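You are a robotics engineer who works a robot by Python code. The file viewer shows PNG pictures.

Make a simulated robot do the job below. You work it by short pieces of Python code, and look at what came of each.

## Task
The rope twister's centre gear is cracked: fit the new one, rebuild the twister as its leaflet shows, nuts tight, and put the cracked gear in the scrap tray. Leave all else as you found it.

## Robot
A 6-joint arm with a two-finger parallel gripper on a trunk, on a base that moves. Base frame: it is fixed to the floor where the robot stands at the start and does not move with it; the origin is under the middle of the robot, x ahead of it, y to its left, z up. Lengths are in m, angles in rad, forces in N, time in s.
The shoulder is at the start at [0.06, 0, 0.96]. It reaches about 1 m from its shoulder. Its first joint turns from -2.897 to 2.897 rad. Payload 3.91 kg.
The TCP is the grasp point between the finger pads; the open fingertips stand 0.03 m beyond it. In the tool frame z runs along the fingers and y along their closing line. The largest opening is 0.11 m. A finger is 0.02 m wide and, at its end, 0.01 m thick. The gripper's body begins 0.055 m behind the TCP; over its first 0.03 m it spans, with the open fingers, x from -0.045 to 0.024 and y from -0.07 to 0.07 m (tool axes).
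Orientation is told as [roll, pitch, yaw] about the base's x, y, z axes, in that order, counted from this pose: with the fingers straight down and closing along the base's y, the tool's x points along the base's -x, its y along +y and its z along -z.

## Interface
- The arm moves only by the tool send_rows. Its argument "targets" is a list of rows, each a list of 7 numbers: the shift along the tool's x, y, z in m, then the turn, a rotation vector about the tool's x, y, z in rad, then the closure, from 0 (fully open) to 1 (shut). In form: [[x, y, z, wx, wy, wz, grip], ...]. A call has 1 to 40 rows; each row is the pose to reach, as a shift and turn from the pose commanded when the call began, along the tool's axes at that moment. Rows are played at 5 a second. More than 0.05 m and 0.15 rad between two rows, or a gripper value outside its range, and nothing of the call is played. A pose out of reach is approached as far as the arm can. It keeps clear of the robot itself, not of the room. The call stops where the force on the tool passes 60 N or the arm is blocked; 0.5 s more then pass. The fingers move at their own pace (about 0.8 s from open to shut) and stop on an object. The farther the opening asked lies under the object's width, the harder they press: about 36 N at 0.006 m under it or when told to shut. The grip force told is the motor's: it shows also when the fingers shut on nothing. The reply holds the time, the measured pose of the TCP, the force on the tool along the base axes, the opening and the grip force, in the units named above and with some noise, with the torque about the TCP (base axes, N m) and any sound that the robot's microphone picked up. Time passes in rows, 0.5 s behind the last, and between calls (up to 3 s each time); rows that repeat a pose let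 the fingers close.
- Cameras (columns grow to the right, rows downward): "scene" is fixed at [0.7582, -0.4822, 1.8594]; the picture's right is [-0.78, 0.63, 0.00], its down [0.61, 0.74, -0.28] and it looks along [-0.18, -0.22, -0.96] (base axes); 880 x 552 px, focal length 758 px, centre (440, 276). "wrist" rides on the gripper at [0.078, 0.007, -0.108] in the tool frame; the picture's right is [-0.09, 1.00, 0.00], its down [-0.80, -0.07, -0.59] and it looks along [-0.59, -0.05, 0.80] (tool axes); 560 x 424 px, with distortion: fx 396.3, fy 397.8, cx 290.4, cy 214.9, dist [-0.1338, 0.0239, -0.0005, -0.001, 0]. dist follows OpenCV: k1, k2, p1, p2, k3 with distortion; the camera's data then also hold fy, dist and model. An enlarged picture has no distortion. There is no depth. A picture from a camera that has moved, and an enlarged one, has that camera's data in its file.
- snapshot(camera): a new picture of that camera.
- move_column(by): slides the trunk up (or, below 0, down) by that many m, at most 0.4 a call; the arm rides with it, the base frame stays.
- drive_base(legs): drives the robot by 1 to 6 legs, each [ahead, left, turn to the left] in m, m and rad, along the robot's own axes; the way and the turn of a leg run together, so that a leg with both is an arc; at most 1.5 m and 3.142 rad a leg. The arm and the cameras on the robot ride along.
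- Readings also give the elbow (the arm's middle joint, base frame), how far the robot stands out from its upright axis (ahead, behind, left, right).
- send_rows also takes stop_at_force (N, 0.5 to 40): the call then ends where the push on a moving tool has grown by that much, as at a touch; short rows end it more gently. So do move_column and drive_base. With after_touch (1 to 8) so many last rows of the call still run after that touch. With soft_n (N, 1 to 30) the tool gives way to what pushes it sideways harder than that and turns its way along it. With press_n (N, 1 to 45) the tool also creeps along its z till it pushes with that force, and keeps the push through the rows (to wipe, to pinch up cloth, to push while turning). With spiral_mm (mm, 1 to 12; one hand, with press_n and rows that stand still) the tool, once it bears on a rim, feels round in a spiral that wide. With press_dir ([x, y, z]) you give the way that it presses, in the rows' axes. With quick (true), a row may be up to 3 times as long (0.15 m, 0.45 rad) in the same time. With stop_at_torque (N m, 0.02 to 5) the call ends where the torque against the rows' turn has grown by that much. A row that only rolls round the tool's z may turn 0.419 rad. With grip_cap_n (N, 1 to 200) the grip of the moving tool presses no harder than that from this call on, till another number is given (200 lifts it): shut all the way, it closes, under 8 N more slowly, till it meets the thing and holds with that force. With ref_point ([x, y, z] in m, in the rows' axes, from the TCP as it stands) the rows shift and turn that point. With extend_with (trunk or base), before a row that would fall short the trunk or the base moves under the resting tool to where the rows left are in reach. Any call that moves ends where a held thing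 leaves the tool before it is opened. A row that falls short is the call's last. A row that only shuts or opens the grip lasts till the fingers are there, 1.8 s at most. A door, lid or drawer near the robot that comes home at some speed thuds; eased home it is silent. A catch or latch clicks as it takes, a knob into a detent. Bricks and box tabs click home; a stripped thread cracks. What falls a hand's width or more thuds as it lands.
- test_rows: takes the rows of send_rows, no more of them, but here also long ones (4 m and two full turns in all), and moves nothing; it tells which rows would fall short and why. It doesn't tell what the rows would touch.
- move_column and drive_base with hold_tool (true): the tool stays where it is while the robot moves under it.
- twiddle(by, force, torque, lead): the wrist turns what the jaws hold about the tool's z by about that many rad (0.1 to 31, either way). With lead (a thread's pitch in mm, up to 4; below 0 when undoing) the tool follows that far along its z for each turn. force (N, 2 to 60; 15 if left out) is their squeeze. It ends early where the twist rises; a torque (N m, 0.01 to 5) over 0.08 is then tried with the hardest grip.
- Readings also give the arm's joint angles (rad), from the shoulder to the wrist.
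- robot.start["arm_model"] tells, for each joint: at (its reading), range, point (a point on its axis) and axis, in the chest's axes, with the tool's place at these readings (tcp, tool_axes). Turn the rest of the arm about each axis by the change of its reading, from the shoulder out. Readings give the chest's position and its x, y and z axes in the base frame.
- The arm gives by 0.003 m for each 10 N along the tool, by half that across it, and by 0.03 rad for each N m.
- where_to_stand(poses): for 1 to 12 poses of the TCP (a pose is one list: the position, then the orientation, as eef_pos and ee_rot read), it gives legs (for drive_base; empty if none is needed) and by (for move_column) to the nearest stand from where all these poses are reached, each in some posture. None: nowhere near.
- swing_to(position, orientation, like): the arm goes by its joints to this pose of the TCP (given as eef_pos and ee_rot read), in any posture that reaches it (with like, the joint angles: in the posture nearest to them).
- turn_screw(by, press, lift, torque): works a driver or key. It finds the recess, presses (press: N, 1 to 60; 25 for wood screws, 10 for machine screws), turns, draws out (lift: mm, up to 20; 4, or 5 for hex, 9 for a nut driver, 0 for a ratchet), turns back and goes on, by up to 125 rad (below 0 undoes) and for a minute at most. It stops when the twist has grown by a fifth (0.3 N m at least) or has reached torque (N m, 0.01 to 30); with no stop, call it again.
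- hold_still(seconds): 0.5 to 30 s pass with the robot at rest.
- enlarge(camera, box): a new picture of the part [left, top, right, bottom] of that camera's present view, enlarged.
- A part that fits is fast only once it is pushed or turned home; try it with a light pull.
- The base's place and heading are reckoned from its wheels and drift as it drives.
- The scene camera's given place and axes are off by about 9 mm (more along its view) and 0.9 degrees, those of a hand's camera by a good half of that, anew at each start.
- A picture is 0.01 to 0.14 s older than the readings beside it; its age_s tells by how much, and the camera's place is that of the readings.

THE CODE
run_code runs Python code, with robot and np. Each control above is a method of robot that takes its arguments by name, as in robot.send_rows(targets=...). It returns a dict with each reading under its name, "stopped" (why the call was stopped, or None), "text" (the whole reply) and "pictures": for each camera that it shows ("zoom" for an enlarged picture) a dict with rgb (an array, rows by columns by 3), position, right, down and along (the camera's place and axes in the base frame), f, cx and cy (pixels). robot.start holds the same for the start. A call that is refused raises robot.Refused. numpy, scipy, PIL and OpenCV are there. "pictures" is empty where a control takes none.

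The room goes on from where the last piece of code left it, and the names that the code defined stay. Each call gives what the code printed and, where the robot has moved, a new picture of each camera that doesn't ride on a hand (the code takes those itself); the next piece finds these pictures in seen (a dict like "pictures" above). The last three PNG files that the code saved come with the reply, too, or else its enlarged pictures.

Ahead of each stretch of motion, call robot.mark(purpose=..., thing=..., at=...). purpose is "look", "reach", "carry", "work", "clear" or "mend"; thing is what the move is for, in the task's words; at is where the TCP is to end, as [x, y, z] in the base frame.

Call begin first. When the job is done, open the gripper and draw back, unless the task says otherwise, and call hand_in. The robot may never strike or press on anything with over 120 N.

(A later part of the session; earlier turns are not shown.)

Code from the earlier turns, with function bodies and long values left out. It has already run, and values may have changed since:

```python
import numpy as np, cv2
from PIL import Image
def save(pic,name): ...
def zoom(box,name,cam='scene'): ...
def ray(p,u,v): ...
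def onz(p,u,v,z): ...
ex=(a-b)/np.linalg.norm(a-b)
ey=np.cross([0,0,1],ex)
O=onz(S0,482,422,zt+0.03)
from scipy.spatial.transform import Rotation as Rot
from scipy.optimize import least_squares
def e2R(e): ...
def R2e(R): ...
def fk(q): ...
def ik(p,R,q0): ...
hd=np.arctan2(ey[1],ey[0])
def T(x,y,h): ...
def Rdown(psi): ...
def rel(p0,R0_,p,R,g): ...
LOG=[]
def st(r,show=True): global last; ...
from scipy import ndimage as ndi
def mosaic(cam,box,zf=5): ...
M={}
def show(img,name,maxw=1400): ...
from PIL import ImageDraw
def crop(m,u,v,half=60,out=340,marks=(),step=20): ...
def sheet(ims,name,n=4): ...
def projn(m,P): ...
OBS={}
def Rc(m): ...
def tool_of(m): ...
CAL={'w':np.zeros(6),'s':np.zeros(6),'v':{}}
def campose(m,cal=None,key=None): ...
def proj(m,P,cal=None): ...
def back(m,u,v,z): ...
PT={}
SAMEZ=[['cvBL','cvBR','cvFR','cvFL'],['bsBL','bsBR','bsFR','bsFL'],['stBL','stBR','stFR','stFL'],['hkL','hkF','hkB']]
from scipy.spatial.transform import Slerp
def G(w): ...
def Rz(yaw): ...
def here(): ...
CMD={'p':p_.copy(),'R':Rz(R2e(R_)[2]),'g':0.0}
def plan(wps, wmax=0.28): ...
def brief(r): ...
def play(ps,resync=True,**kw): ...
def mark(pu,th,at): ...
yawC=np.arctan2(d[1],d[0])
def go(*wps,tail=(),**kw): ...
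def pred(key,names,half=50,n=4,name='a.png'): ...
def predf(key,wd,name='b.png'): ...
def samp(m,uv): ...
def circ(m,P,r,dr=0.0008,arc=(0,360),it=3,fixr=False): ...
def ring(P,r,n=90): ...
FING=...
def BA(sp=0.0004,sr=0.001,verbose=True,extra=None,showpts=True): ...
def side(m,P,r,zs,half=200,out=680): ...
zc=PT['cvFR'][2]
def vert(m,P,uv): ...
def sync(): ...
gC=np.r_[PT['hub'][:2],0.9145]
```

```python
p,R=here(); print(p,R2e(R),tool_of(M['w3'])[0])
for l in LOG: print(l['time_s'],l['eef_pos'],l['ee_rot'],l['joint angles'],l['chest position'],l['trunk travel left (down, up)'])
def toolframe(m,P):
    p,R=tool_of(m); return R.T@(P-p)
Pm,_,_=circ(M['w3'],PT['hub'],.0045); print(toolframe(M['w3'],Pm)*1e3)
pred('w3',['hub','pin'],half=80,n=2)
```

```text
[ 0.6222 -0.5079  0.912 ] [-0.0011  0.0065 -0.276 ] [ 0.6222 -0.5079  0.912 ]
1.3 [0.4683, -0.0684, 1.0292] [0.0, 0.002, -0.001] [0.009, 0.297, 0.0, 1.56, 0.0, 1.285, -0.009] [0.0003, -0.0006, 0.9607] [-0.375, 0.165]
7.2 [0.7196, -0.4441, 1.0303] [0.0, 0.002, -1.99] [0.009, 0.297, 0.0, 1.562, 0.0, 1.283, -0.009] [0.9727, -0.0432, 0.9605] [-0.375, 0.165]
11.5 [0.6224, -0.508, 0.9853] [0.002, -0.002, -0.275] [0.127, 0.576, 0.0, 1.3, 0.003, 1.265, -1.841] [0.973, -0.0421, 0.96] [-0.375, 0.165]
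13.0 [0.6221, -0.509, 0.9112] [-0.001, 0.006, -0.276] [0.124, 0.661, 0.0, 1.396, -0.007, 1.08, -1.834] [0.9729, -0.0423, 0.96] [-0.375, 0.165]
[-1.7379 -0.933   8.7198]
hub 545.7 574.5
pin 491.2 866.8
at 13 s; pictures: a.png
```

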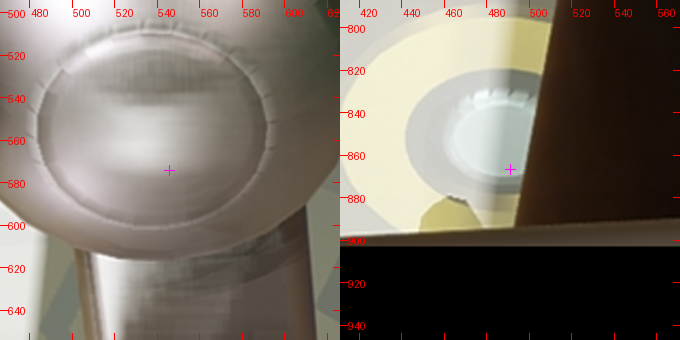

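```python
def fkw(l):
    a,B,_=fk(l['joint angles']); C=np.array(l['chest axes']).T
    return np.array(l['chest position'])+C@a, C@B
for l,k in zip([robot.start]+LOG,[None,None,'w1','w2','w3']):
    p,R=fkw(l); print('fk',p,R2e(R),'eef',(np.array(l['eef_pos'])-p)*1e3,l['ee_rot'], ((tool_of(M[k])[0]-p)*1e3,R2e(tool_of(M[k])[1])) if k else '')
    print('   ',l['chest axes'])
OBS['w3']={'hub':(538,555.5),'pin':(484,851)}
BA(sp=.001,sr=.002,showpts=False); print(PT['hub'])
```

```text
fk [ 0.425  -0.1074  0.9699] [-0.     -0.0006 -0.0001] eef [ 0.9448 -0.9757 -1.2875] [0.0, 0.0, -0.001] 
    [[1.0, 0.0, -0.0005], [0.0, 1.0, 0.0002], [0.0005, -0.0002, 1.0]]
fk [ 0.4684 -0.0691  1.032 ] [-0.0001  0.0005 -0.0001] eef [-0.0937  0.7314 -2.8356] [0.0, 0.002, -0.001] 
    [[1.0, 0.0, -0.0006], [0.0, 1.0, 0.0001], [0.0006, -0.0001, 1.0]]
fk [ 0.7202 -0.4429  1.031 ] [-0.0005  0.0009 -1.9889] eef [-0.5639 -1.1638 -0.7136] [0.0, 0.002, -1.99] (array([-0.808 ,  1.2582, -0.1867]), array([ 0.0001,  0.0022, -1.9901]))
    [[-0.406, -0.9139, -0.001], [0.9139, -0.406, -0.0003], [-0.0001, -0.0011, 1.0]]
fk [ 0.6241 -0.5085  0.9866] [-0.0008 -0.0029 -0.2754] eef [-1.7484  0.4591 -1.3356] [0.002, -0.002, -0.275] (array([-0.6104,  0.2699,  0.0193]), array([ 0.0029, -0.0048, -0.2754]))
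    [[-0.4056, -0.9141, -0.0011], [0.9141, -0.4056, 0.0003], [-0.0008, -0.0009, 1.0]]
fk [ 0.6238 -0.5086  0.9128] [-0.002   0.0069 -0.2752] eef [-1.6732 -0.4485 -1.6282] [-0.001, 0.006, -0.276] (array([-1.541 ,  0.643 , -0.8256]), array([-0.0011,  0.0065, -0.276 ]))
    [[-0.4056, -0.9141, -0.0013], [0.9141, -0.4056, 0.0003], [-0.0008, -0.0011, 1.0]]
cost 16.79228810712939 71 fw [0.0096 0.0008]
w [ 0.0011 -0.0001 -0.0029  0.0059  0.0026 -0.0047] [0.0005 0.0004 0.0005 0.0022 0.0026 0.0019]
s [ 0.025  -0.0076  0.0104 -0.0034 -0.0023  0.0482] [0.0034 0.0034 0.004  0.0034 0.0034 0.0024]
w1 [ 0.14 -0.31 -0.16  0.11  0.23 -0.15]
w2 [-0.75  0.17 -0.58  0.09  0.87 -0.62]
w3 [ 0.59  0.14  0.67  0.11 -0.65  0.81]
[ 0.623  -0.5088  0.9022]
at 13 s; pictures: none, as the robot has not moved
```

```python
_tool_cam=tool_of
def tool_of(m):
    return (m['tp'],m['tR']) if 'tp' in m else _tool_cam(m)
def nrm(R):
    U,_,Vt=np.linalg.svd(R); return U@Vt
def fkw(l):
    a,B,_=fk(l['joint angles']); C=nrm(np.array(l['chest axes']).T)
    return np.array(l['chest position'])+C@a, nrm(C@B)
for l,k in zip(LOG[1:],['w1','w2','w3']): M[k]['tp'],M[k]['tR']=fkw(l)
def here(): return fkw(last)
def look(key,box=(160,60,400,280),zf=4,name='a.png'):
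    m=mosaic('wrist',list(box),zf); m['tp'],m['tR']=here(); m['key']=key; m['w']=last['width']; M[key]=m
    if name: show(m['rgb'],name)
    return m
CAL['v']={}
BA(sp=.0004,sr=.001)
print(toolframe(M['w3'],PT['hub'])*1e3)
```

```text
cost 15.686794579956988 71 fw [0.0096 0.0008]
w [ 0.001  -0.0001 -0.003   0.0058  0.0037 -0.0045] [0.0004 0.0003 0.0005 0.0017 0.002  0.0017]
s [ 0.0266 -0.0065  0.0096 -0.0051 -0.0013  0.0494] [0.0031 0.0032 0.0024 0.0032 0.0032 0.002 ]
w1 [-0.01  0.1  -0.09  0.09  0.08 -0.09]
w2 [-0.14 -0.08 -0.09  0.08  0.23 -0.18]
w3 [ 0.15 -0.02  0.17 -0.   -0.2   0.18]
bsBL [ 0.7399 -0.6626  0.849 ] [0.58 0.66 0.75]
bsBR [ 0.5349 -0.5599  0.849 ] [0.54 0.51 0.75]
bsFL [ 0.8158 -0.5112  0.8489] [0.58 0.46 0.73]
bsFR [ 0.6109 -0.4085  0.849 ] [0.37 0.37 0.7 ]
cvBL [ 0.7401 -0.6625  0.8793] [0.56 0.64 0.68]
cvBR [ 0.5352 -0.5599  0.8793] [0.49 0.47 0.67]
cvFL [ 0.8158 -0.5111  0.8794] [0.56 0.45 0.66]
cvFR [ 0.6109 -0.4086  0.8793] [0.35 0.35 0.63]
hkB [ 0.638  -0.5704  0.9034] [0.48 0.62 0.78]
hkF [ 0.6814 -0.4836  0.9034] [0.38 0.4  0.78]
hkL [ 0.7346 -0.5645  0.9034] [0.43 0.45 0.73]
hub [ 0.6238 -0.5095  0.9029] [0.3  0.3  0.59]
knob [ 0.6613 -0.5198  0.9236] [0.31 0.31 0.56]
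pin [ 0.6842 -0.5402  0.8712] [0.36 0.34 0.67]
stBL [ 0.7312 -0.6358  0.8974] [0.52 0.56 0.64]
stBR [ 0.5618 -0.551   0.8974] [0.38 0.4  0.63]
stFL [ 0.7893 -0.52    0.8974] [0.53 0.44 0.64]
stFR [ 0.6198 -0.4351  0.8974] [0.32 0.31 0.59]
[-0.3874 -0.922   9.9025]
at 13 s; pictures: none, as the robot has not moved
```

```python
sync()
gC=np.r_[PT['hub'][:2],0.913]
mark('reach','crank',gC)
go(dict(p=gC,R=Rz(yawC),g=G(.024)),tail=[G(.008)])
mark('work','crank',gC+[0,0,.006])
r=go(dict(p=gC+[0,0,.006],v=.003),stop_at_force=25)
look('w4')
```

```text
t 14.0 tcp [ 0.6242 -0.5083  0.9124] rot [-0.0033 -0.0019 -0.2699] cmd-err mm [ 0.3  1.2 -0.6] eef-d [-1.7 -1.7 -0.1] F [-2.0, -1.1, -0.5] T [-0.06, 0.02, 0.03] w 0.0172 gf 32.5 stop None
   >> joints allow a turn about the tool's z of: [4.712, -1.047]
t 14.8 tcp [ 0.625  -0.5096  0.9185] rot [-0.0053 -0.0005 -0.2704] cmd-err mm [ 1.2 -0.1 -0.5] eef-d [-0.9 -1.3 -0.6] F [-1.1, 1.0, -1.0] T [-0.01, 0.02, 0.04] w 0.0172 gf 33.0 stop None
   >> joints allow a turn about the tool's z of: [4.712, -1.047]
   >> heard: pop
at 15 s; pictures: scene, a.png
```

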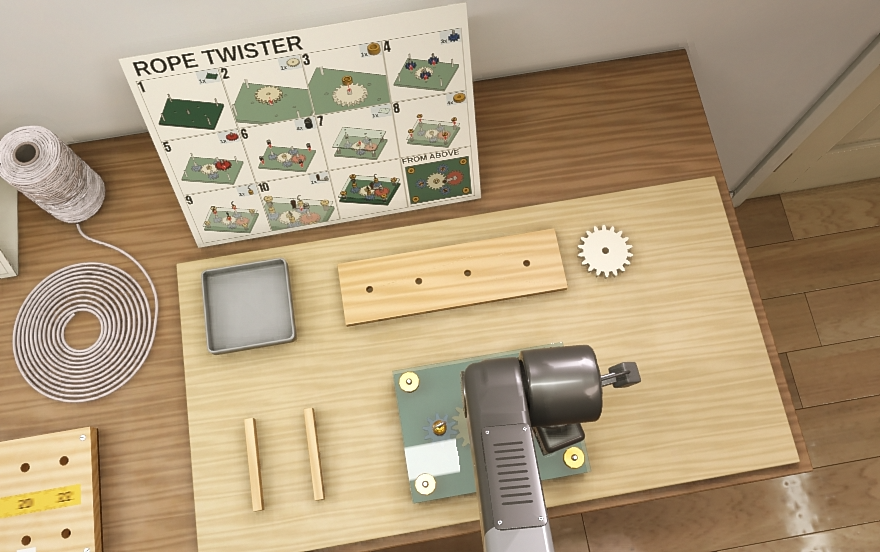

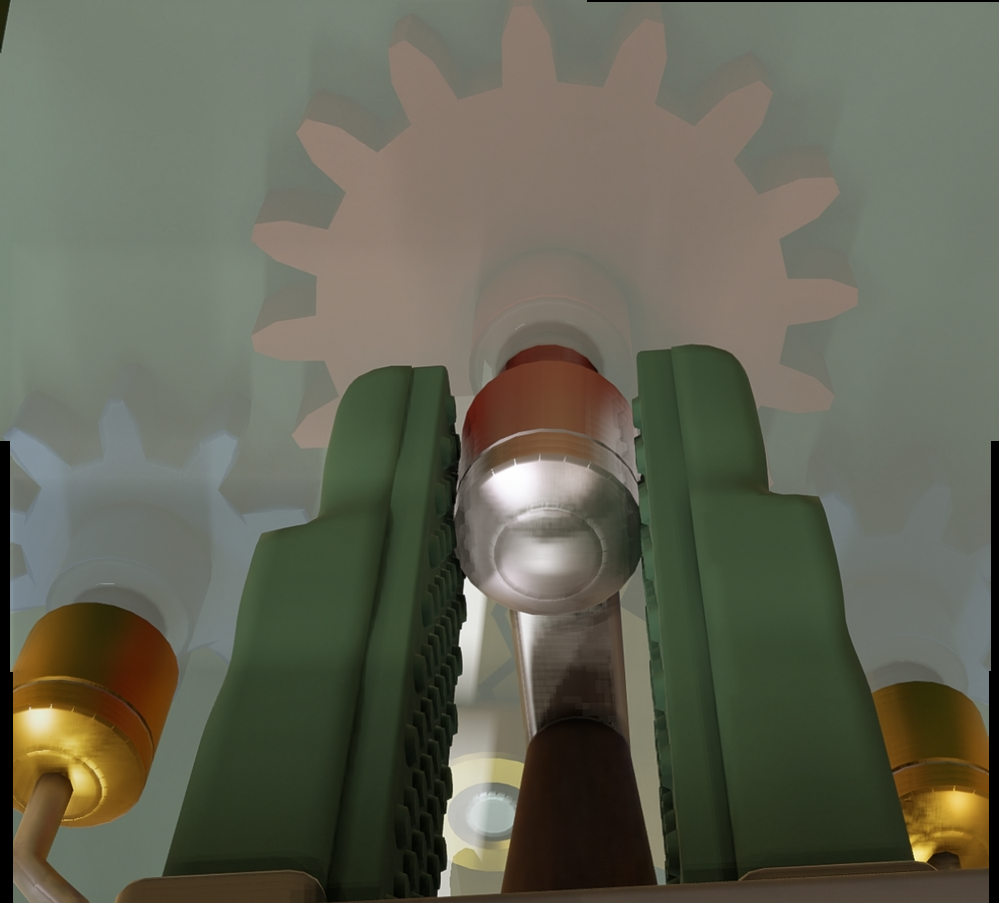

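```python
def frame():
    global O,ex,ey,hd,ZB
    e=(PT['stFR']+PT['stBR']-PT['stFL']-PT['stBL']); e[2]=0; ex=e/np.linalg.norm(e); ey=np.cross([0,0,1],ex); hd=np.arctan2(ey[1],ey[0])
    ZB=vert(M['w1'],PT['bsFL'],(2408,456))[0]; O=np.r_[PT['pin'][:2],0]
frame()
def T(x,y,z): return O+x*ex+y*ey+np.array([0,0,z])
def toT(P): return np.array([(P-O)@ex,(P-O)@ey,P[2]])
print(ZB,np.degrees(hd))
for n in PT: print(n,toT(PT[n]))
def plan(wps,wmax=0.14,dec=0.012):
    P=[CMD['p']];Rs=[CMD['R']];Gs=[CMD['g']];Vs=[];Bs=[0]
    for w in wps:
        P.append(np.array(w.get('p',P[-1]),float));Rs.append(w.get('R',Rs[-1]));Gs.append(w.get('g',Gs[-1]));Vs.append(w.get('v',.045));Bs.append(w.get('r',0))
    n=len(wps); L=[np.linalg.norm(P[i+1]-P[i]) for i in range(n)]
    u=np.linspace(0,n,300*n+1); sl=Slerp(np.arange(n+1),Rot.from_matrix(np.array(Rs)))
    Pa=np.array(P); pos=np.stack([np.interp(u,np.arange(n+1),Pa[:,j]) for j in range(3)],1)
    for i in range(1,n):
        if Bs[i]>0 and L[i-1]>1e-6 and L[i]>1e-6:
            a=min(Bs[i]/L[i-1],.5 if i>1 else 1); b=min(Bs[i]/L[i],.5 if i<n-1 else 1)
            A=P[i]+(P[i-1]-P[i])*a; B=P[i]+(P[i+1]-P[i])*b
            mk=(u>=i-a)&(u<=i+b); t=np.where(u[mk]<=i,.5*(u[mk]-(i-a))/a,.5+.5*(u[mk]-i)/b)[:,None]
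            pos[mk]=(1-t)**2*A+2*t*(1-t)*P[i]+t**2*B
    rot=sl(u); g=np.interp(u,np.arange(n+1),Gs)
    ds=np.linalg.norm(np.diff(pos,axis=0),axis=1); da=np.linalg.norm((rot[:-1].inv()*rot[1:]).as_rotvec(),axis=1)
    seg=np.minimum(u[:-1].astype(int),n-1); vl=np.array(Vs)[seg]
    de=np.maximum(np.maximum(ds,da/wmax*.045),1e-9)
    vm=np.minimum(de/np.maximum(np.maximum(ds/vl,da/wmax),1e-9),.045)
    acc=0.02; vv=np.r_[0.003,np.minimum(vm[:-1],vm[1:]),0.002]
    for i in range(len(de)): vv[i+1]=min(vv[i+1],np.sqrt(vv[i]**2+2*acc*de[i]))
    for i in range(len(de))[::-1]: vv[i]=min(vv[i],np.sqrt(vv[i+1]**2+2*dec*de[i]))
    t=np.r_[0,np.cumsum(de/np.minimum((vv[:-1]+vv[1:])/2,vm))]; N=max(1,int(np.ceil(t[-1]-.05)))
    uu=np.interp(np.arange(1,N+1)/N*t[-1],t,u)
    return [(np.array([np.interp(x,u,pos[:,j]) for j in range(3)]),sl(min(x,n)).as_matrix(),float(np.interp(x,u,g))) for x in uu]
def brief(r):
    p,R=here()
    print('t',r['time_s'],'T',toT(p).round(4),'rot',R2e(R).round(4),'err(T) mm',((toT(p)-toT(CMD['p']))*1e3).round(1),'rerr',(Rot.from_matrix(R@CMD['R'].T).as_rotvec()*1e3).round(1),'F',r['force'],'Tq',r['torque'],'w',r['width'],'gf',r['grasp_force'],'stop',r['stopped'])
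    known=('time_s','eef_pos','ee_rot','force:','torque','width','grasp_force','joint angles','elbow','trunk travel','robot x','stands out','chest','joints allow')
    for l in r['text'].split('\n'):
        if not l.startswith(known): print('   >>',l)
def up(p,z): return np.r_[p[:2],z]
PARK={'crank':T(.275,0,0)}
pk=PARK['crank']; mark('carry','crank',up(pk,ZB+.03))
go(dict(p=up(gC,.965),v=.015,r=.02),dict(p=up(pk,.95),r=.05),dict(p=up(pk,ZB+.034),v=.03))
go(dict(p=up(pk,ZB+.027),v=.0015),stop_at_force=3)
look('w5')
```

```text
0.837430694158411 -116.59041878854731
bsBL [-0.1046  0.0846  0.849 ]
bsBR [0.1247 0.0845 0.849 ]
bsFL [-0.1047 -0.0848  0.8489]
bsFR [ 0.1245 -0.0849  0.849 ]
cvBL [-0.1047  0.0844  0.8793]
cvBR [0.1244 0.0843 0.8793]
cvFL [-0.1047 -0.0849  0.8794]
cvFR [ 0.1244 -0.0848  0.8793]
hkB [0.0278 0.0477 0.9034]
hkF [ 0.0278 -0.0493  0.9034]
hkL [-0.056  -0.0008  0.9034]
hub [ 0.0677 -0.0004  0.9029]
knob [ 0.0296 -0.0079  0.9236]
pin [0.     0.     0.8712]
stBL [-0.0848  0.0645  0.8974]
stBR [0.1046 0.0645 0.8974]
stFL [-0.0849 -0.0651  0.8974]
stFR [ 0.1046 -0.0651  0.8974]
t 17.7 T [ 0.2758 -0.0011  0.871 ] rot [-0.0022 -0.0023 -0.2708] err(T) mm [ 0.8 -1.1 -0.4] rerr [-2.7 -1.6  3.4] F [-0.3, -0.3, -0.3] Tq [0.02, 0.02, -0.01] w 0.0172 gf 32.4 stop None
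t 18.9 T [ 0.2759 -0.0012  0.8649] rot [-0.0007 -0.0034 -0.2709] err(T) mm [ 0.9 -1.2  0.5] rerr [-1.6 -3.1  3.3] F [0.3, 1.0, 2.7] Tq [0.06, 0.0, -0.02] w 0.0172 gf 32.6 stop None
at 19 s; pictures: scene, a.png
```

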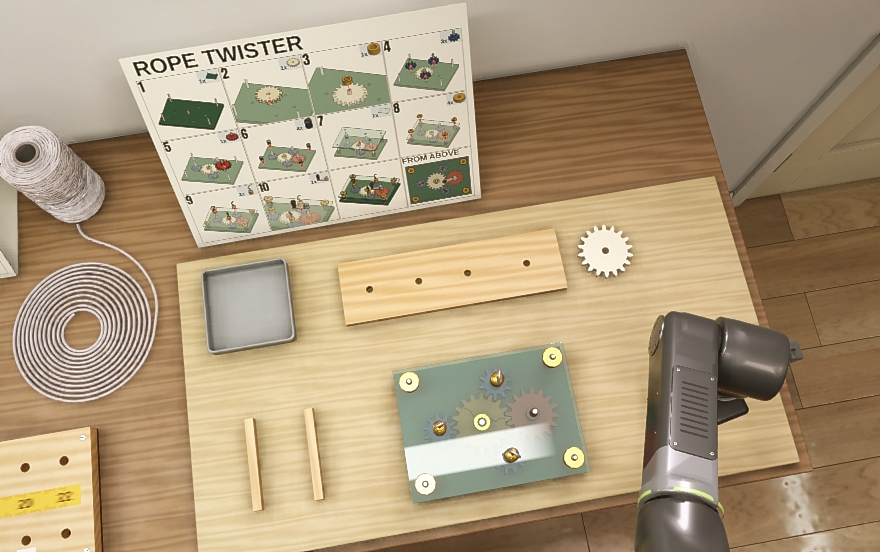

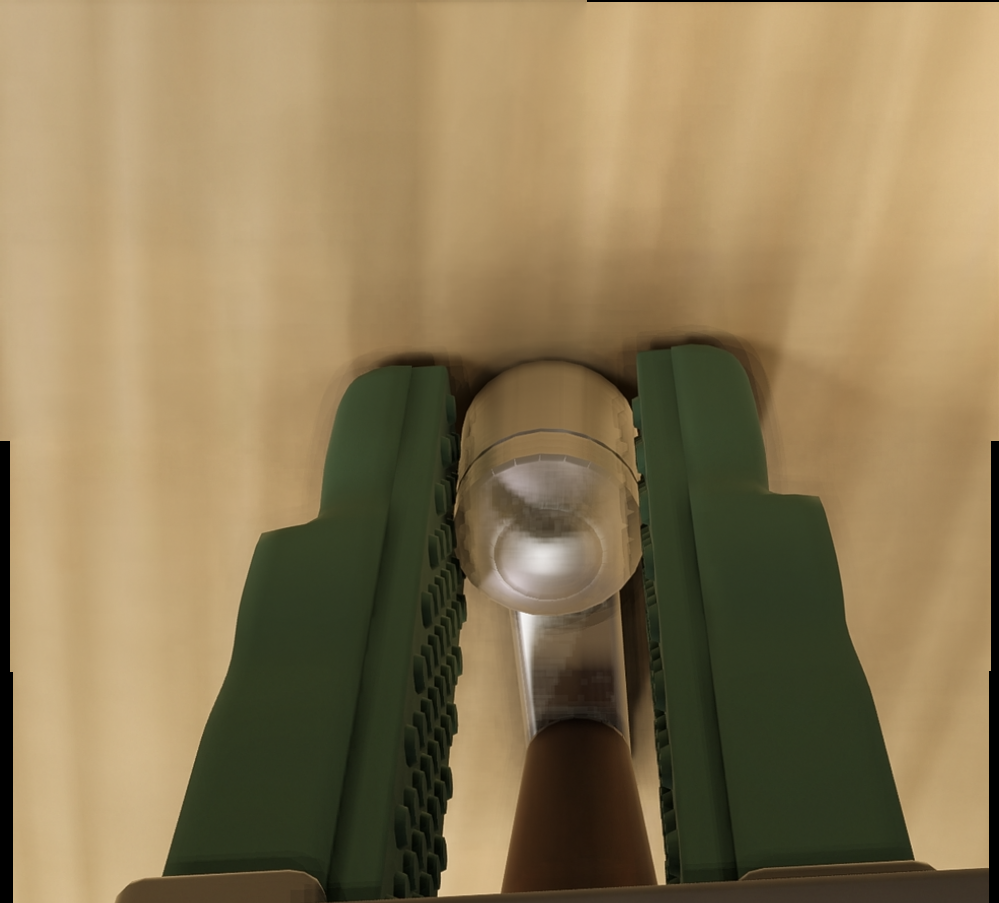

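```python
def slook(key,box,zf=6,name='a.png'):
    m=mosaic('scene',list(box),zf); m['key']=key; M[key]=m
    if name: show(m['rgb'],name)
    return m
def ortho(m,x0,x1,y0,y1,z,res=0.0002):
    xs=np.arange(x0,x1,res); ys=np.arange(y1,y0,-res); X,Y=np.meshgrid(xs,ys)
    P=O+X[...,None]*ex+Y[...,None]*ey+np.array([0,0,z]); uv=proj(m,P).astype(np.float32)
    return cv2.remap(m['rgb'],uv[...,0],uv[...,1],cv2.INTER_CUBIC)
def oshow(m,x0,x1,y0,y1,z,res=0.0002,step=0.01,marks=()):
    im=Image.fromarray(ortho(m,x0,x1,y0,y1,z,res)); d=ImageDraw.Draw(im); W,H=im.size
    for t in np.arange(np.ceil(x0/step),x1/step)*step:
        x=(t-x0)/res; d.line([x,0,x,8],fill=(255,0,0)); d.line([x,H-8,x,H],fill=(255,0,0)); d.text((x+1,8),'%g'%round(t*1e3,1),fill=(255,0,0))
    for t in np.arange(np.ceil(y0/step),y1/step)*step:
        y=(y1-t)/res; d.line([0,y,8,y],fill=(255,0,0)); d.line([W-8,y,W,y],fill=(255,0,0)); d.text((9,y-5),'%g'%round(t*1e3,1),fill=(255,0,0))
    for q in marks:
        x=(q[0]-x0)/res; y=(y1-q[1])/res
        if len(marks)>20: d.point([x,y],fill=(255,0,255))
        else: d.line([x-5,y,x+5,y],fill=(255,0,255)); d.line([x,y-5,x,y+5],fill=(255,0,255))
    return np.array(im)
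slook('s2',[380,330,600,510],name=None)
show(oshow(M['s2'],-.115,.135,-.095,.095,.92),'a.png')
show(np.vstack([oshow(M[k],.06,.12,-.135,-.105,.8355,res=.0001,step=.005) for k in ('w1','w2')]+[oshow(M['s1'],.16,.22,-.135,-.105,.8355,res=.0001,step=.005)]),'b.png')
pred('s2',['hub','hkF','hkB','stFR'],half=50,name='c.png')
```

```text
hub 937.0 483.8
hkF 796.9 751.5
hkB 707.5 291.1
stFR 1171.8 766.0
at 19 s; pictures: a.png, b.png, c.png
```

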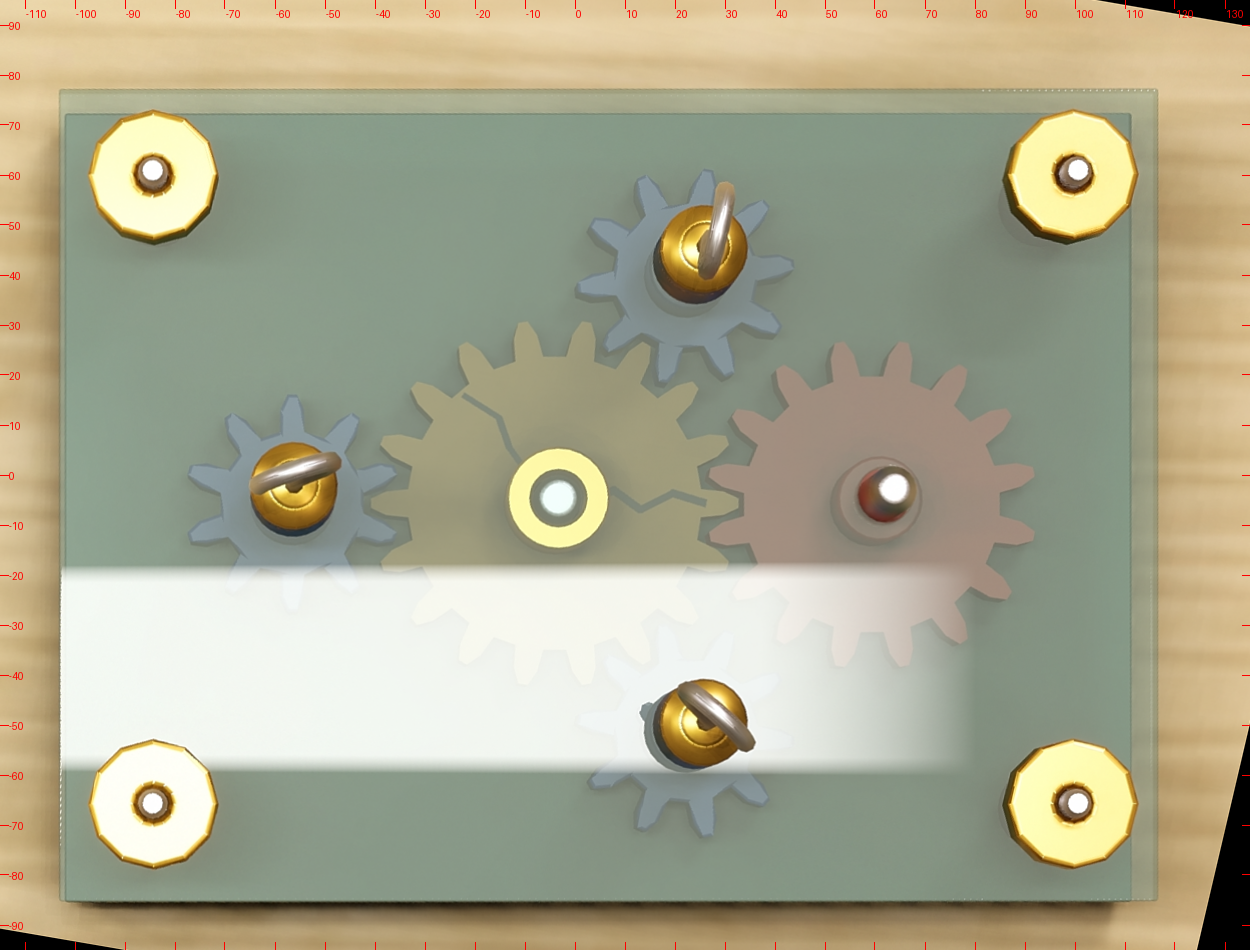

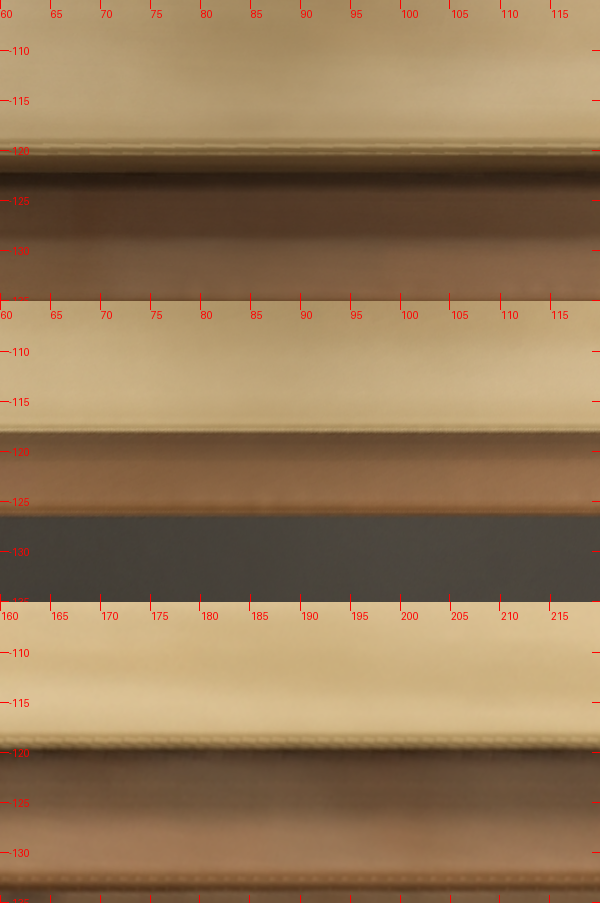

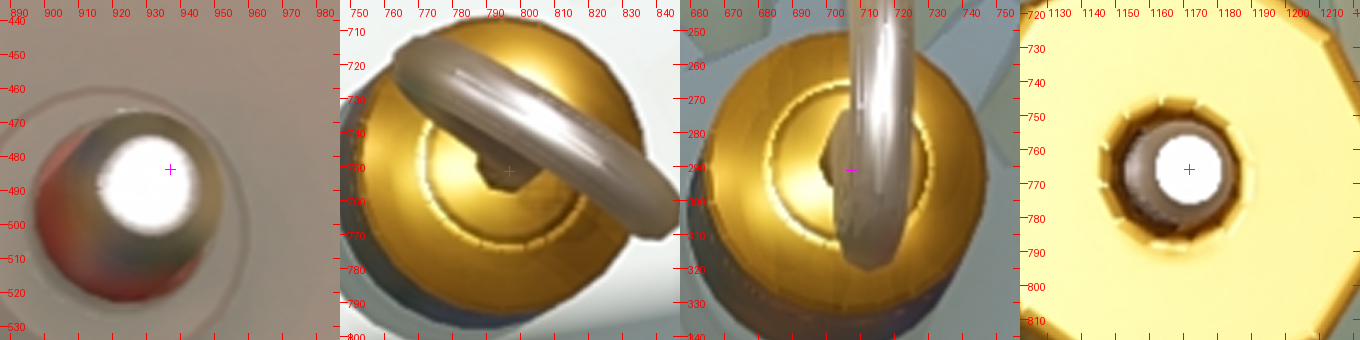

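```python
ZB=0.8352
def RT(alpha): return Rz(np.radians(alpha-90)+hd)
OBS['s2']={'hkF':(795.5,750),'hkB':(708,289),'stFR':(1171.7,766)}
BA(sp=.0004,sr=.001,verbose=False)
PARKED={'crank':here()}
HK={'hkL':195,'hkF':141,'hkB':82}
g=up(PT['hkL'],.9145); p0=CMD['p'].copy()
mark('clear','crank',up(p0,.93))
play([(p0,CMD['R'],G(.034))])
mark('reach','left hook',g)
go(dict(p=up(p0,.975),v=.035,r=.04),dict(p=up(g,.995),R=RT(HK['hkL']),r=.025),dict(p=up(g,.94),v=.03),dict(p=g,v=.015))
look('w6'); pred('w6',['hkL'],half=100,n=1,name='b.png')
```

```text
t 19.7 T [ 0.2755 -0.0007  0.8639] rot [-0.0024 -0.0043 -0.2716] err(T) mm [ 0.5 -0.7 -0.5] rerr [-3.5 -3.5  2.6] F [0.1, 0.1, 0.1] Tq [0.01, 0.03, -0.02] w 0.0338 gf 0.0 stop None
   >> mean force: [-0.31, 0.25, 1.36]
t 23.3 T [-0.0569 -0.0024  0.9148] rot [-0.0021 -0.0023 -0.2008] err(T) mm [-0.9 -1.6  0.3] rerr [-2.5 -1.8  1.5] F [1.8, 0.4, -0.4] Tq [0.01, -0.01, 0.03] w 0.0338 gf 0.0 stop None
hkL 532.5 531.3
at 23 s; pictures: scene, a.png, b.png
```

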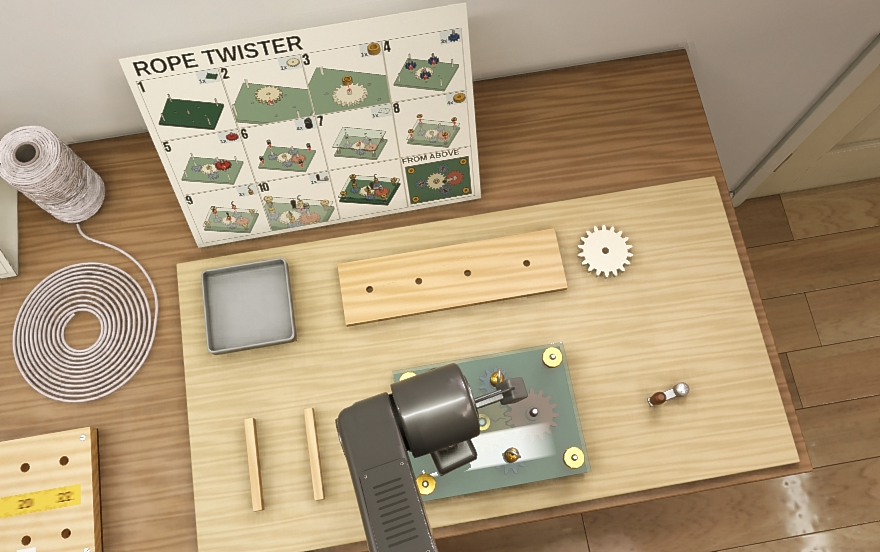

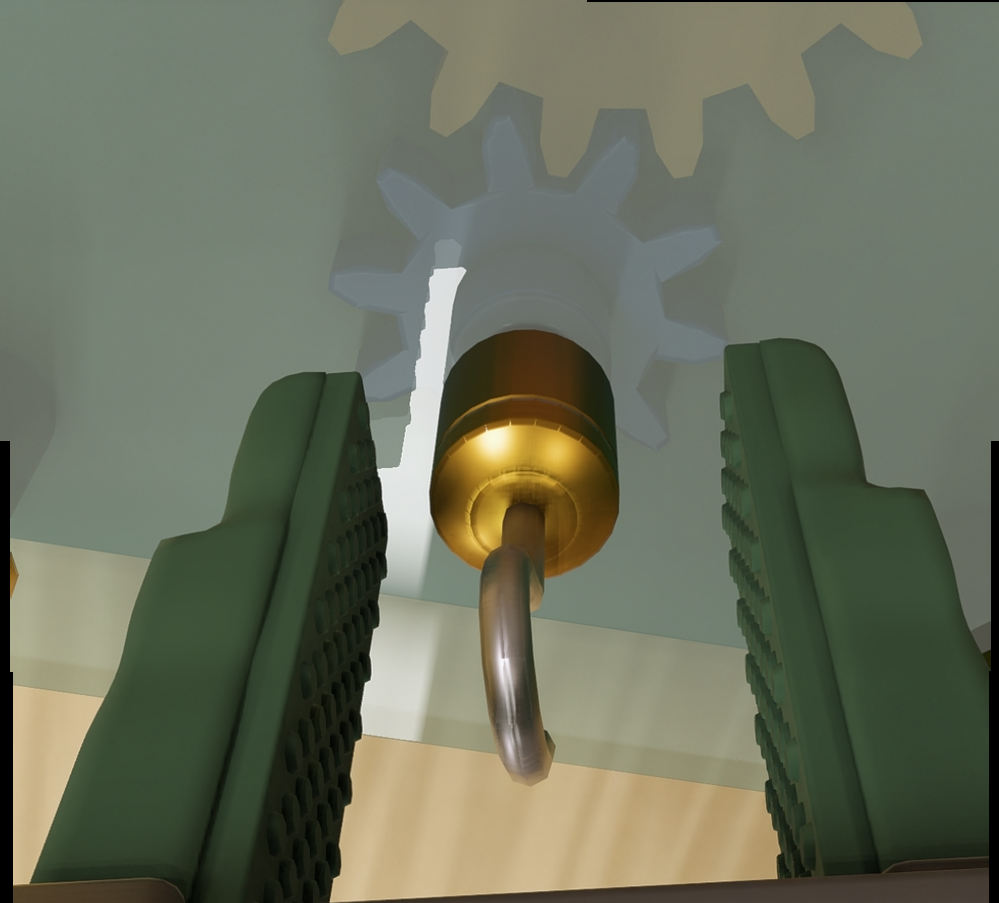

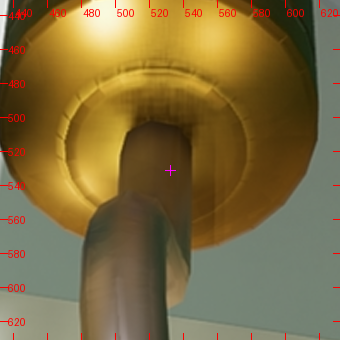

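```python
for l in LOG[1:]:
    p,R=fkw(l); print(l['time_s'],toT(p),'eef-fk',((toT(np.array(l['eef_pos']))-toT(p))*1e3).round(1),(Rot.from_matrix(e2R(l['ee_rot'])@R.T).as_rotvec()*1e3).round(1),l['chest position'],l['chest axes'][2],l['joint angles'])
for k in M:
    if M[k]['cam']=='wrist':
        p,R=_tool_cam(M[k]); print(k,((toT(p)-toT(M[k]['tp']))*1e3).round(1),(Rot.from_matrix(R@M[k]['tR'].T).as_rotvec()*1e3).round(1))
OBS['w6']={'hkL':(523,520)}
BA(sp=.0006,sr=.001,showpts=False)
print(toolframe(M['w6'],back(M['w6'],523,520,PT['hkL'][2]))*1e3)
```

```text
7.2 [ 0.0114 -0.1031  1.031 ] eef-fk [-0.   1.3 -0.7] [ 0.8 -0.9 -1.1] [0.9727, -0.0432, 0.9605] [-0.0001, -0.0011, 1.0] [0.009, 0.297, 0.0, 1.562, 0.0, 1.283, -0.009]
11.5 [ 0.0679 -0.0015  0.9866] eef-fk [ 1.8  0.4 -1.3] [2.9 0.1 0.4] [0.973, -0.0421, 0.96] [-0.0008, -0.0009, 1.0] [0.127, 0.576, 0.0, 1.3, 0.003, 1.265, -1.841]
13.0 [ 0.0682 -0.0013  0.9128] eef-fk [ 1.3  1.2 -1.6] [ 0.8 -1.2 -0.8] [0.9729, -0.0423, 0.96] [-0.0008, -0.0011, 1.0] [0.124, 0.661, 0.0, 1.396, -0.007, 1.08, -1.834]
14.0 [ 0.0679 -0.0016  0.9124] eef-fk [ 0.7  2.2 -0.1] [-2.  -0.6 -1.1] [0.9728, -0.0424, 0.96] [-0.0009, -0.0012, 1.0] [0.127, 0.661, 0.0, 1.395, 0.003, 1.082, -1.847]
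14.8 [ 0.0666 -0.0009  0.9185] eef-fk [ 0.2  1.6 -0.6] [ 0.1 -0.6 -0.6] [0.973, -0.0421, 0.9601] [-0.0008, -0.0009, 1.0] [0.124, 0.654, 0.0, 1.388, 0.002, 1.094, -1.843]
17.7 [ 0.2758 -0.0011  0.871 ] eef-fk [-0.8  0.5  0.4] [-1.  -0.4 -0.2] [0.971, -0.0417, 0.9603] [-0.0016, -0.0008, 1.0] [0.485, 0.864, 0.0, 1.154, 0.003, 1.122, -2.204]
18.9 [ 0.2759 -0.0012  0.8649] eef-fk [-0.6  2.  -0.2] [-2.1  1.  -0.1] [0.971, -0.0416, 0.9604] [-0.0015, -0.0007, 1.0] [0.485, 0.873, 0.0, 1.157, 0.003, 1.112, -2.204]
19.7 [ 0.2755 -0.0007  0.8639] eef-fk [ 0.1  0.5 -0.6] [ 3.1 -1.6  0.6] [0.971, -0.0417, 0.9602] [-0.0016, -0.0008, 1.0] [0.485, 0.874, 0.0, 1.157, 0.005, 1.11, -2.204]
23.3 [-0.0569 -0.0024  0.9148] eef-fk [ 0.7  0.3 -0.5] [ 2.1 -0.2 -0.2] [0.9722, -0.0428, 0.9594] [-0.0004, -0.0012, 1.0] [-0.117, 0.635, 0.0, 1.431, 0.003, 1.073, -1.672]
w1 [ 1.3 -0.8 -0.2] [ 1.  -1.  -1.2]
w2 [0.7 0.1 0. ] [ 3.  -2.8 -0. ]
w3 [ 1.7  0.1 -0.8] [ 0.8 -0.7 -0.8]
w4 [ 1.1  0.8 -0.7] [ 2.4 -0.1 -0.5]
w5 [-0.6  0.5 -0.7] [-0.6  0.4 -1.1]
w6 [-0.6 -1.7  0.8] [1.2 0.4 0.5]
cost 20.929011315531277 79 fw [0.0096 0.0007]
w [ 0.0008  0.     -0.0029  0.0064  0.004  -0.0038] [0.0004 0.0003 0.0005 0.0017 0.002  0.0017]
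s [ 0.0264 -0.0069  0.0093 -0.0049 -0.0012  0.0487] [0.0031 0.0031 0.0027 0.0031 0.0031 0.0019]
w1 [-0.12 -0.07 -0.25  0.    0.15 -0.25]
w2 [-0.41 -0.14 -0.18  0.15  0.26 -0.16]
w3 [-0.13 -0.11  0.07  0.02 -0.15  0.18]
w6 [ 0.65  0.33  0.32  0.01 -0.02  0.  ]
[ 1.6231 -1.6343 12.0677]
at 23 s; pictures: none, as the robot has not moved
```

```python
BASE=np.array([0.9737,-0.0412,0.0])
def fkw(l):
    a,B,_=fk(l['joint angles']); C=nrm(np.array(l['chest axes']).T)
    h=0.96+(-l['trunk travel left (down, up)'][0]-0.375)
    return BASE+C[:,2]*h+C@a, nrm(C@B)
VL={'w1':1,'w2':2,'w3':3,'w4':5,'w5':7,'w6':9}
for k,i in VL.items(): print(k,LOG[i]['time_s']); M[k]['tp'],M[k]['tR']=fkw(LOG[i])
CAL['v']={}
BA(sp=.0004,sr=.001,showpts=False); frame()
for n in PT: print(n,toT(PT[n]))
brief(last)
print(toolframe(M['w6'],PT['hkL'])*1e3)
for l in LOG[1:]: print(l['time_s'],toT(fkw(l)[0]),((toT(np.array(l['eef_pos']))-toT(fkw(l)[0]))*1e3).round(1))
```

```text
w1 7.2
w2 11.5
w3 13.0
w4 14.8
w5 18.9
w6 23.3
cost 19.32011584997399 79 fw [0.0096 0.0007]
w [ 0.001  -0.0001 -0.0028  0.006   0.0027 -0.0046] [0.0004 0.0003 0.0005 0.0016 0.0019 0.0016]
s [ 0.0278 -0.0058  0.012  -0.0057 -0.001   0.0497] [0.003  0.0031 0.0022 0.0031 0.003  0.0018]
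w1 [ 0.02 -0.22  0.18 -0.05  0.09 -0.09]
w2 [-0.12  0.02 -0.24  0.05  0.23 -0.11]
w3 [ 0.02  0.1   0.01  0.06 -0.11  0.21]
w6 [ 0.09  0.1   0.03  0.01 -0.01 -0.  ]
bsBL [-0.105   0.0849  0.8478]
bsBR [0.1252 0.0848 0.8478]
bsFL [-0.105  -0.0851  0.8477]
bsFR [ 0.1249 -0.0852  0.8478]
cvBL [-0.1051  0.0847  0.8782]
cvBR [0.1249 0.0847 0.8782]
cvFL [-0.105  -0.0852  0.8783]
cvFR [ 0.1248 -0.0851  0.8782]
hkB [0.0281 0.0483 0.9019]
hkF [ 0.0279 -0.0491  0.9019]
hkL [-0.0562 -0.0007  0.902 ]
hub [ 0.0679 -0.0004  0.9019]
knob [ 0.0297 -0.0079  0.9227]
pin [0.     0.     0.8702]
stBL [-0.0851  0.0647  0.8964]
stBR [0.105  0.0648 0.8964]
stFL [-0.0852 -0.0653  0.8964]
stFR [ 0.105  -0.0653  0.8963]
t 23.3 T [-0.0571 -0.0031  0.9154] rot [-0.0021 -0.0023 -0.2008] err(T) mm [-1.7 -2.5  0.9] rerr [-2.5 -1.8  1.5] F [1.8, 0.4, -0.4] Tq [0.01, -0.01, 0.03] w 0.0338 gf 0.0 stop None
[ 1.5367 -2.0422 13.3483]
7.2 [ 0.0116 -0.1041  1.0305] [ 0.3  2.6 -0.2]
11.5 [ 0.0685 -0.0014  0.9866] [ 1.7  0.4 -1.3]
13.0 [ 0.0688 -0.0011  0.9128] [ 1.3  1.2 -1.6]
14.0 [ 0.0686 -0.0015  0.9124] [ 0.7  2.3 -0.1]
14.8 [ 0.0673 -0.0007  0.9184] [ 0.2  1.6 -0.5]
17.7 [ 0.2753 -0.0013  0.8707] [0.4 0.8 0.7]
18.9 [ 0.2752 -0.0014  0.8645] [0.6 2.4 0.2]
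19.7 [ 0.275  -0.0009  0.8637] [ 1.3  0.8 -0.4]
23.3 [-0.0571 -0.0031  0.9154] [ 1.5  1.3 -1.1]
at 23 s; pictures: none, as the robot has not moved
```

```python
def learn(kp=0.7,kr=0.4):
    p,R=here(); CMD['p']=CMD['p']+kp*(p-CMD['p']); CMD['R']=Rot.from_rotvec(kr*Rot.from_matrix(R@CMD['R'].T).as_rotvec()).as_matrix()@CMD['R']
learn(1,1)
ZB=0.8330; DZ=0.0475   # drop from shaft seat to board
PARK.update(hkL=T(.175,0,0),hkF=T(.185,-.07,0),hkB=T(.185,.07,0))
PARKED['crank']=fkw(LOG[7]); GR={'crank':fkw(LOG[4])}
def pull_hook(n,label):
    g=up(PT[n],.9135); R=RT(HK[n])
    mark('reach',label,g)
    go(dict(p=g,R=R,g=G(.025)),tail=[G(.008)]); GR[n]=here()
    assert .015<last['width']<.02
    mark('work',label,g+[0,0,.008])
    r=go(dict(p=g+[0,0,.008],v=.004),stop_at_force=25)
    return r
r=pull_hook('hkL','left hook')
look('w7')
```

```text
t 24.0 T [-0.0556  0.0004  0.9144] rot [-0.0041 -0.002  -0.2009] err(T) mm [0.6 1.1 0.9] rerr [-4.4 -1.2  1.1] F [-0.1, 0.3, -1.2] Tq [0.0, 0.01, 0.01] w 0.0169 gf 31.3 stop None
t 24.9 T [-0.0565 -0.      0.9206] rot [-0.001  -0.0024 -0.2009] err(T) mm [-0.3  0.7 -0.9] rerr [-1.5 -2.1  1.1] F [-0.5, 0.2, 0.0] Tq [0.0, -0.02, -0.01] w 0.0169 gf 31.2 stop None
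   >> heard: pop
at 25 s; pictures: scene, a.png
```

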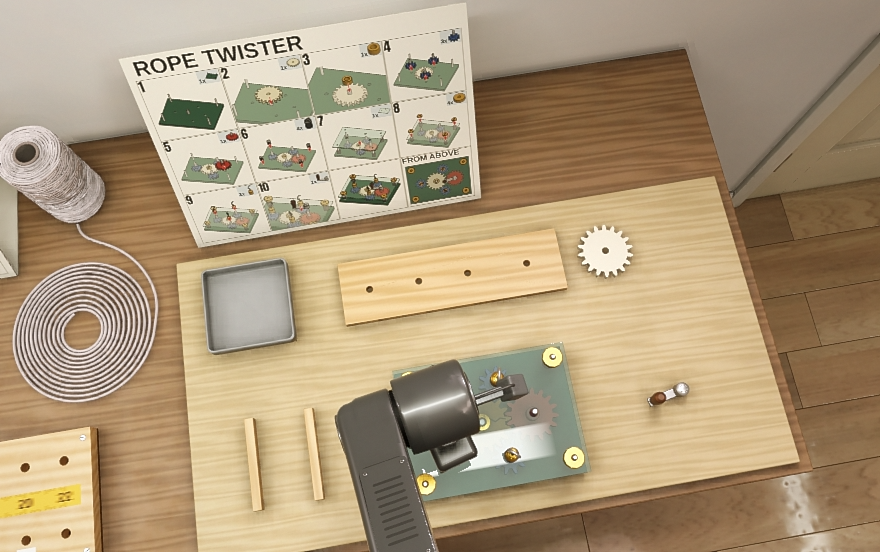

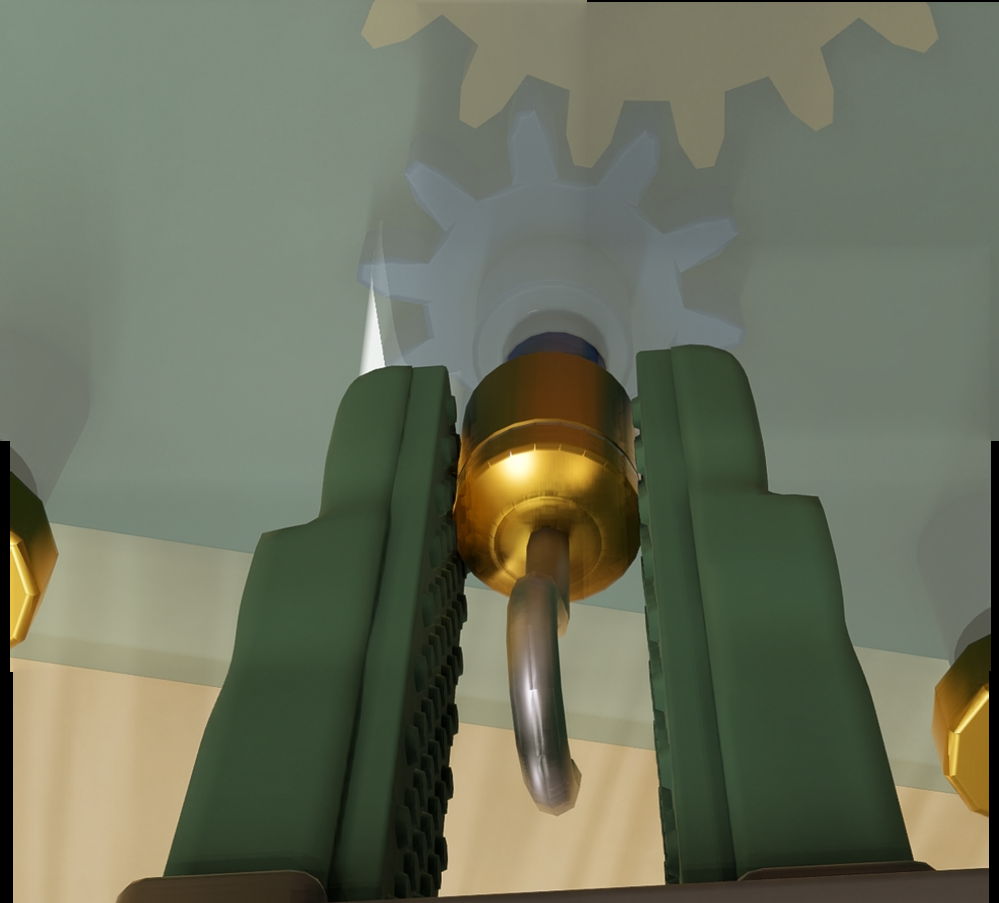

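```python
def park_hook(n,label,zt=.975):
    pk=up(PARK[n],GR[n][0][2]-DZ); mark('carry',label,pk)
    go(dict(p=up(CMD['p'],zt),v=.025,r=.025),dict(p=up(pk,zt-.01),r=.045),dict(p=pk+[0,0,.01],v=.035),dict(p=pk,v=.006))
    PARKED[n]=here()
def leave_to(g,R,w_open,w_next,label_from,label_to,z0=.96,z1=.985,zslow=.025):
    p0=CMD['p'].copy(); mark('clear',label_from,p0)
    play([(p0,CMD['R'],G(w_open))])
    mark('reach',label_to,g)
    go(dict(p=up(p0,z0),v=.035,r=.03),dict(p=up(g,z1),R=R,g=G(w_next),r=.02),dict(p=g+[0,0,zslow],v=.03),dict(p=g,v=.015))
park_hook('hkL','left hook')
assert abs(last['force'][2])<10
leave_to(up(PT['hkF'],.9135),RT(HK['hkF']),.034,.034,'left hook','front hook',z0=.965,z1=.99)
look('w8'); pred('w8',['hkF'],half=100,n=1,name='b.png')
```

```text
t 27.9 T [0.176  0.001  0.8674] rot [ 0.0028  0.     -0.2005] err(T) mm [1.  1.  0.4] rerr [ 2.8 -0.5  1.5] F [-0.7, -0.3, 0.1] Tq [0.01, 0.03, 0.02] w 0.0169 gf 31.4 stop None
t 28.7 T [0.1768 0.0008 0.8667] rot [ 0.0036 -0.0025 -0.2035] err(T) mm [ 1.8  0.8 -0.2] rerr [ 3.  -3.2 -1.5] F [0.2, 0.0, 0.0] Tq [0.0, 0.01, 0.03] w 0.0339 gf 0.0 stop None
   >> mean force: [-0.04, 0.09, 0.07]
t 32.1 T [ 0.0275 -0.0486  0.9134] rot [-0.0019  0.0039 -1.1429] err(T) mm [-0.4  0.5 -0.1] rerr [2.8 3.3 1.6] F [-0.3, 0.7, -0.7] Tq [-0.01, -0.01, 0.02] w 0.0339 gf 0.0 stop None
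hkF 549.4 538.5
at 32 s; pictures: scene, a.png, b.png
```

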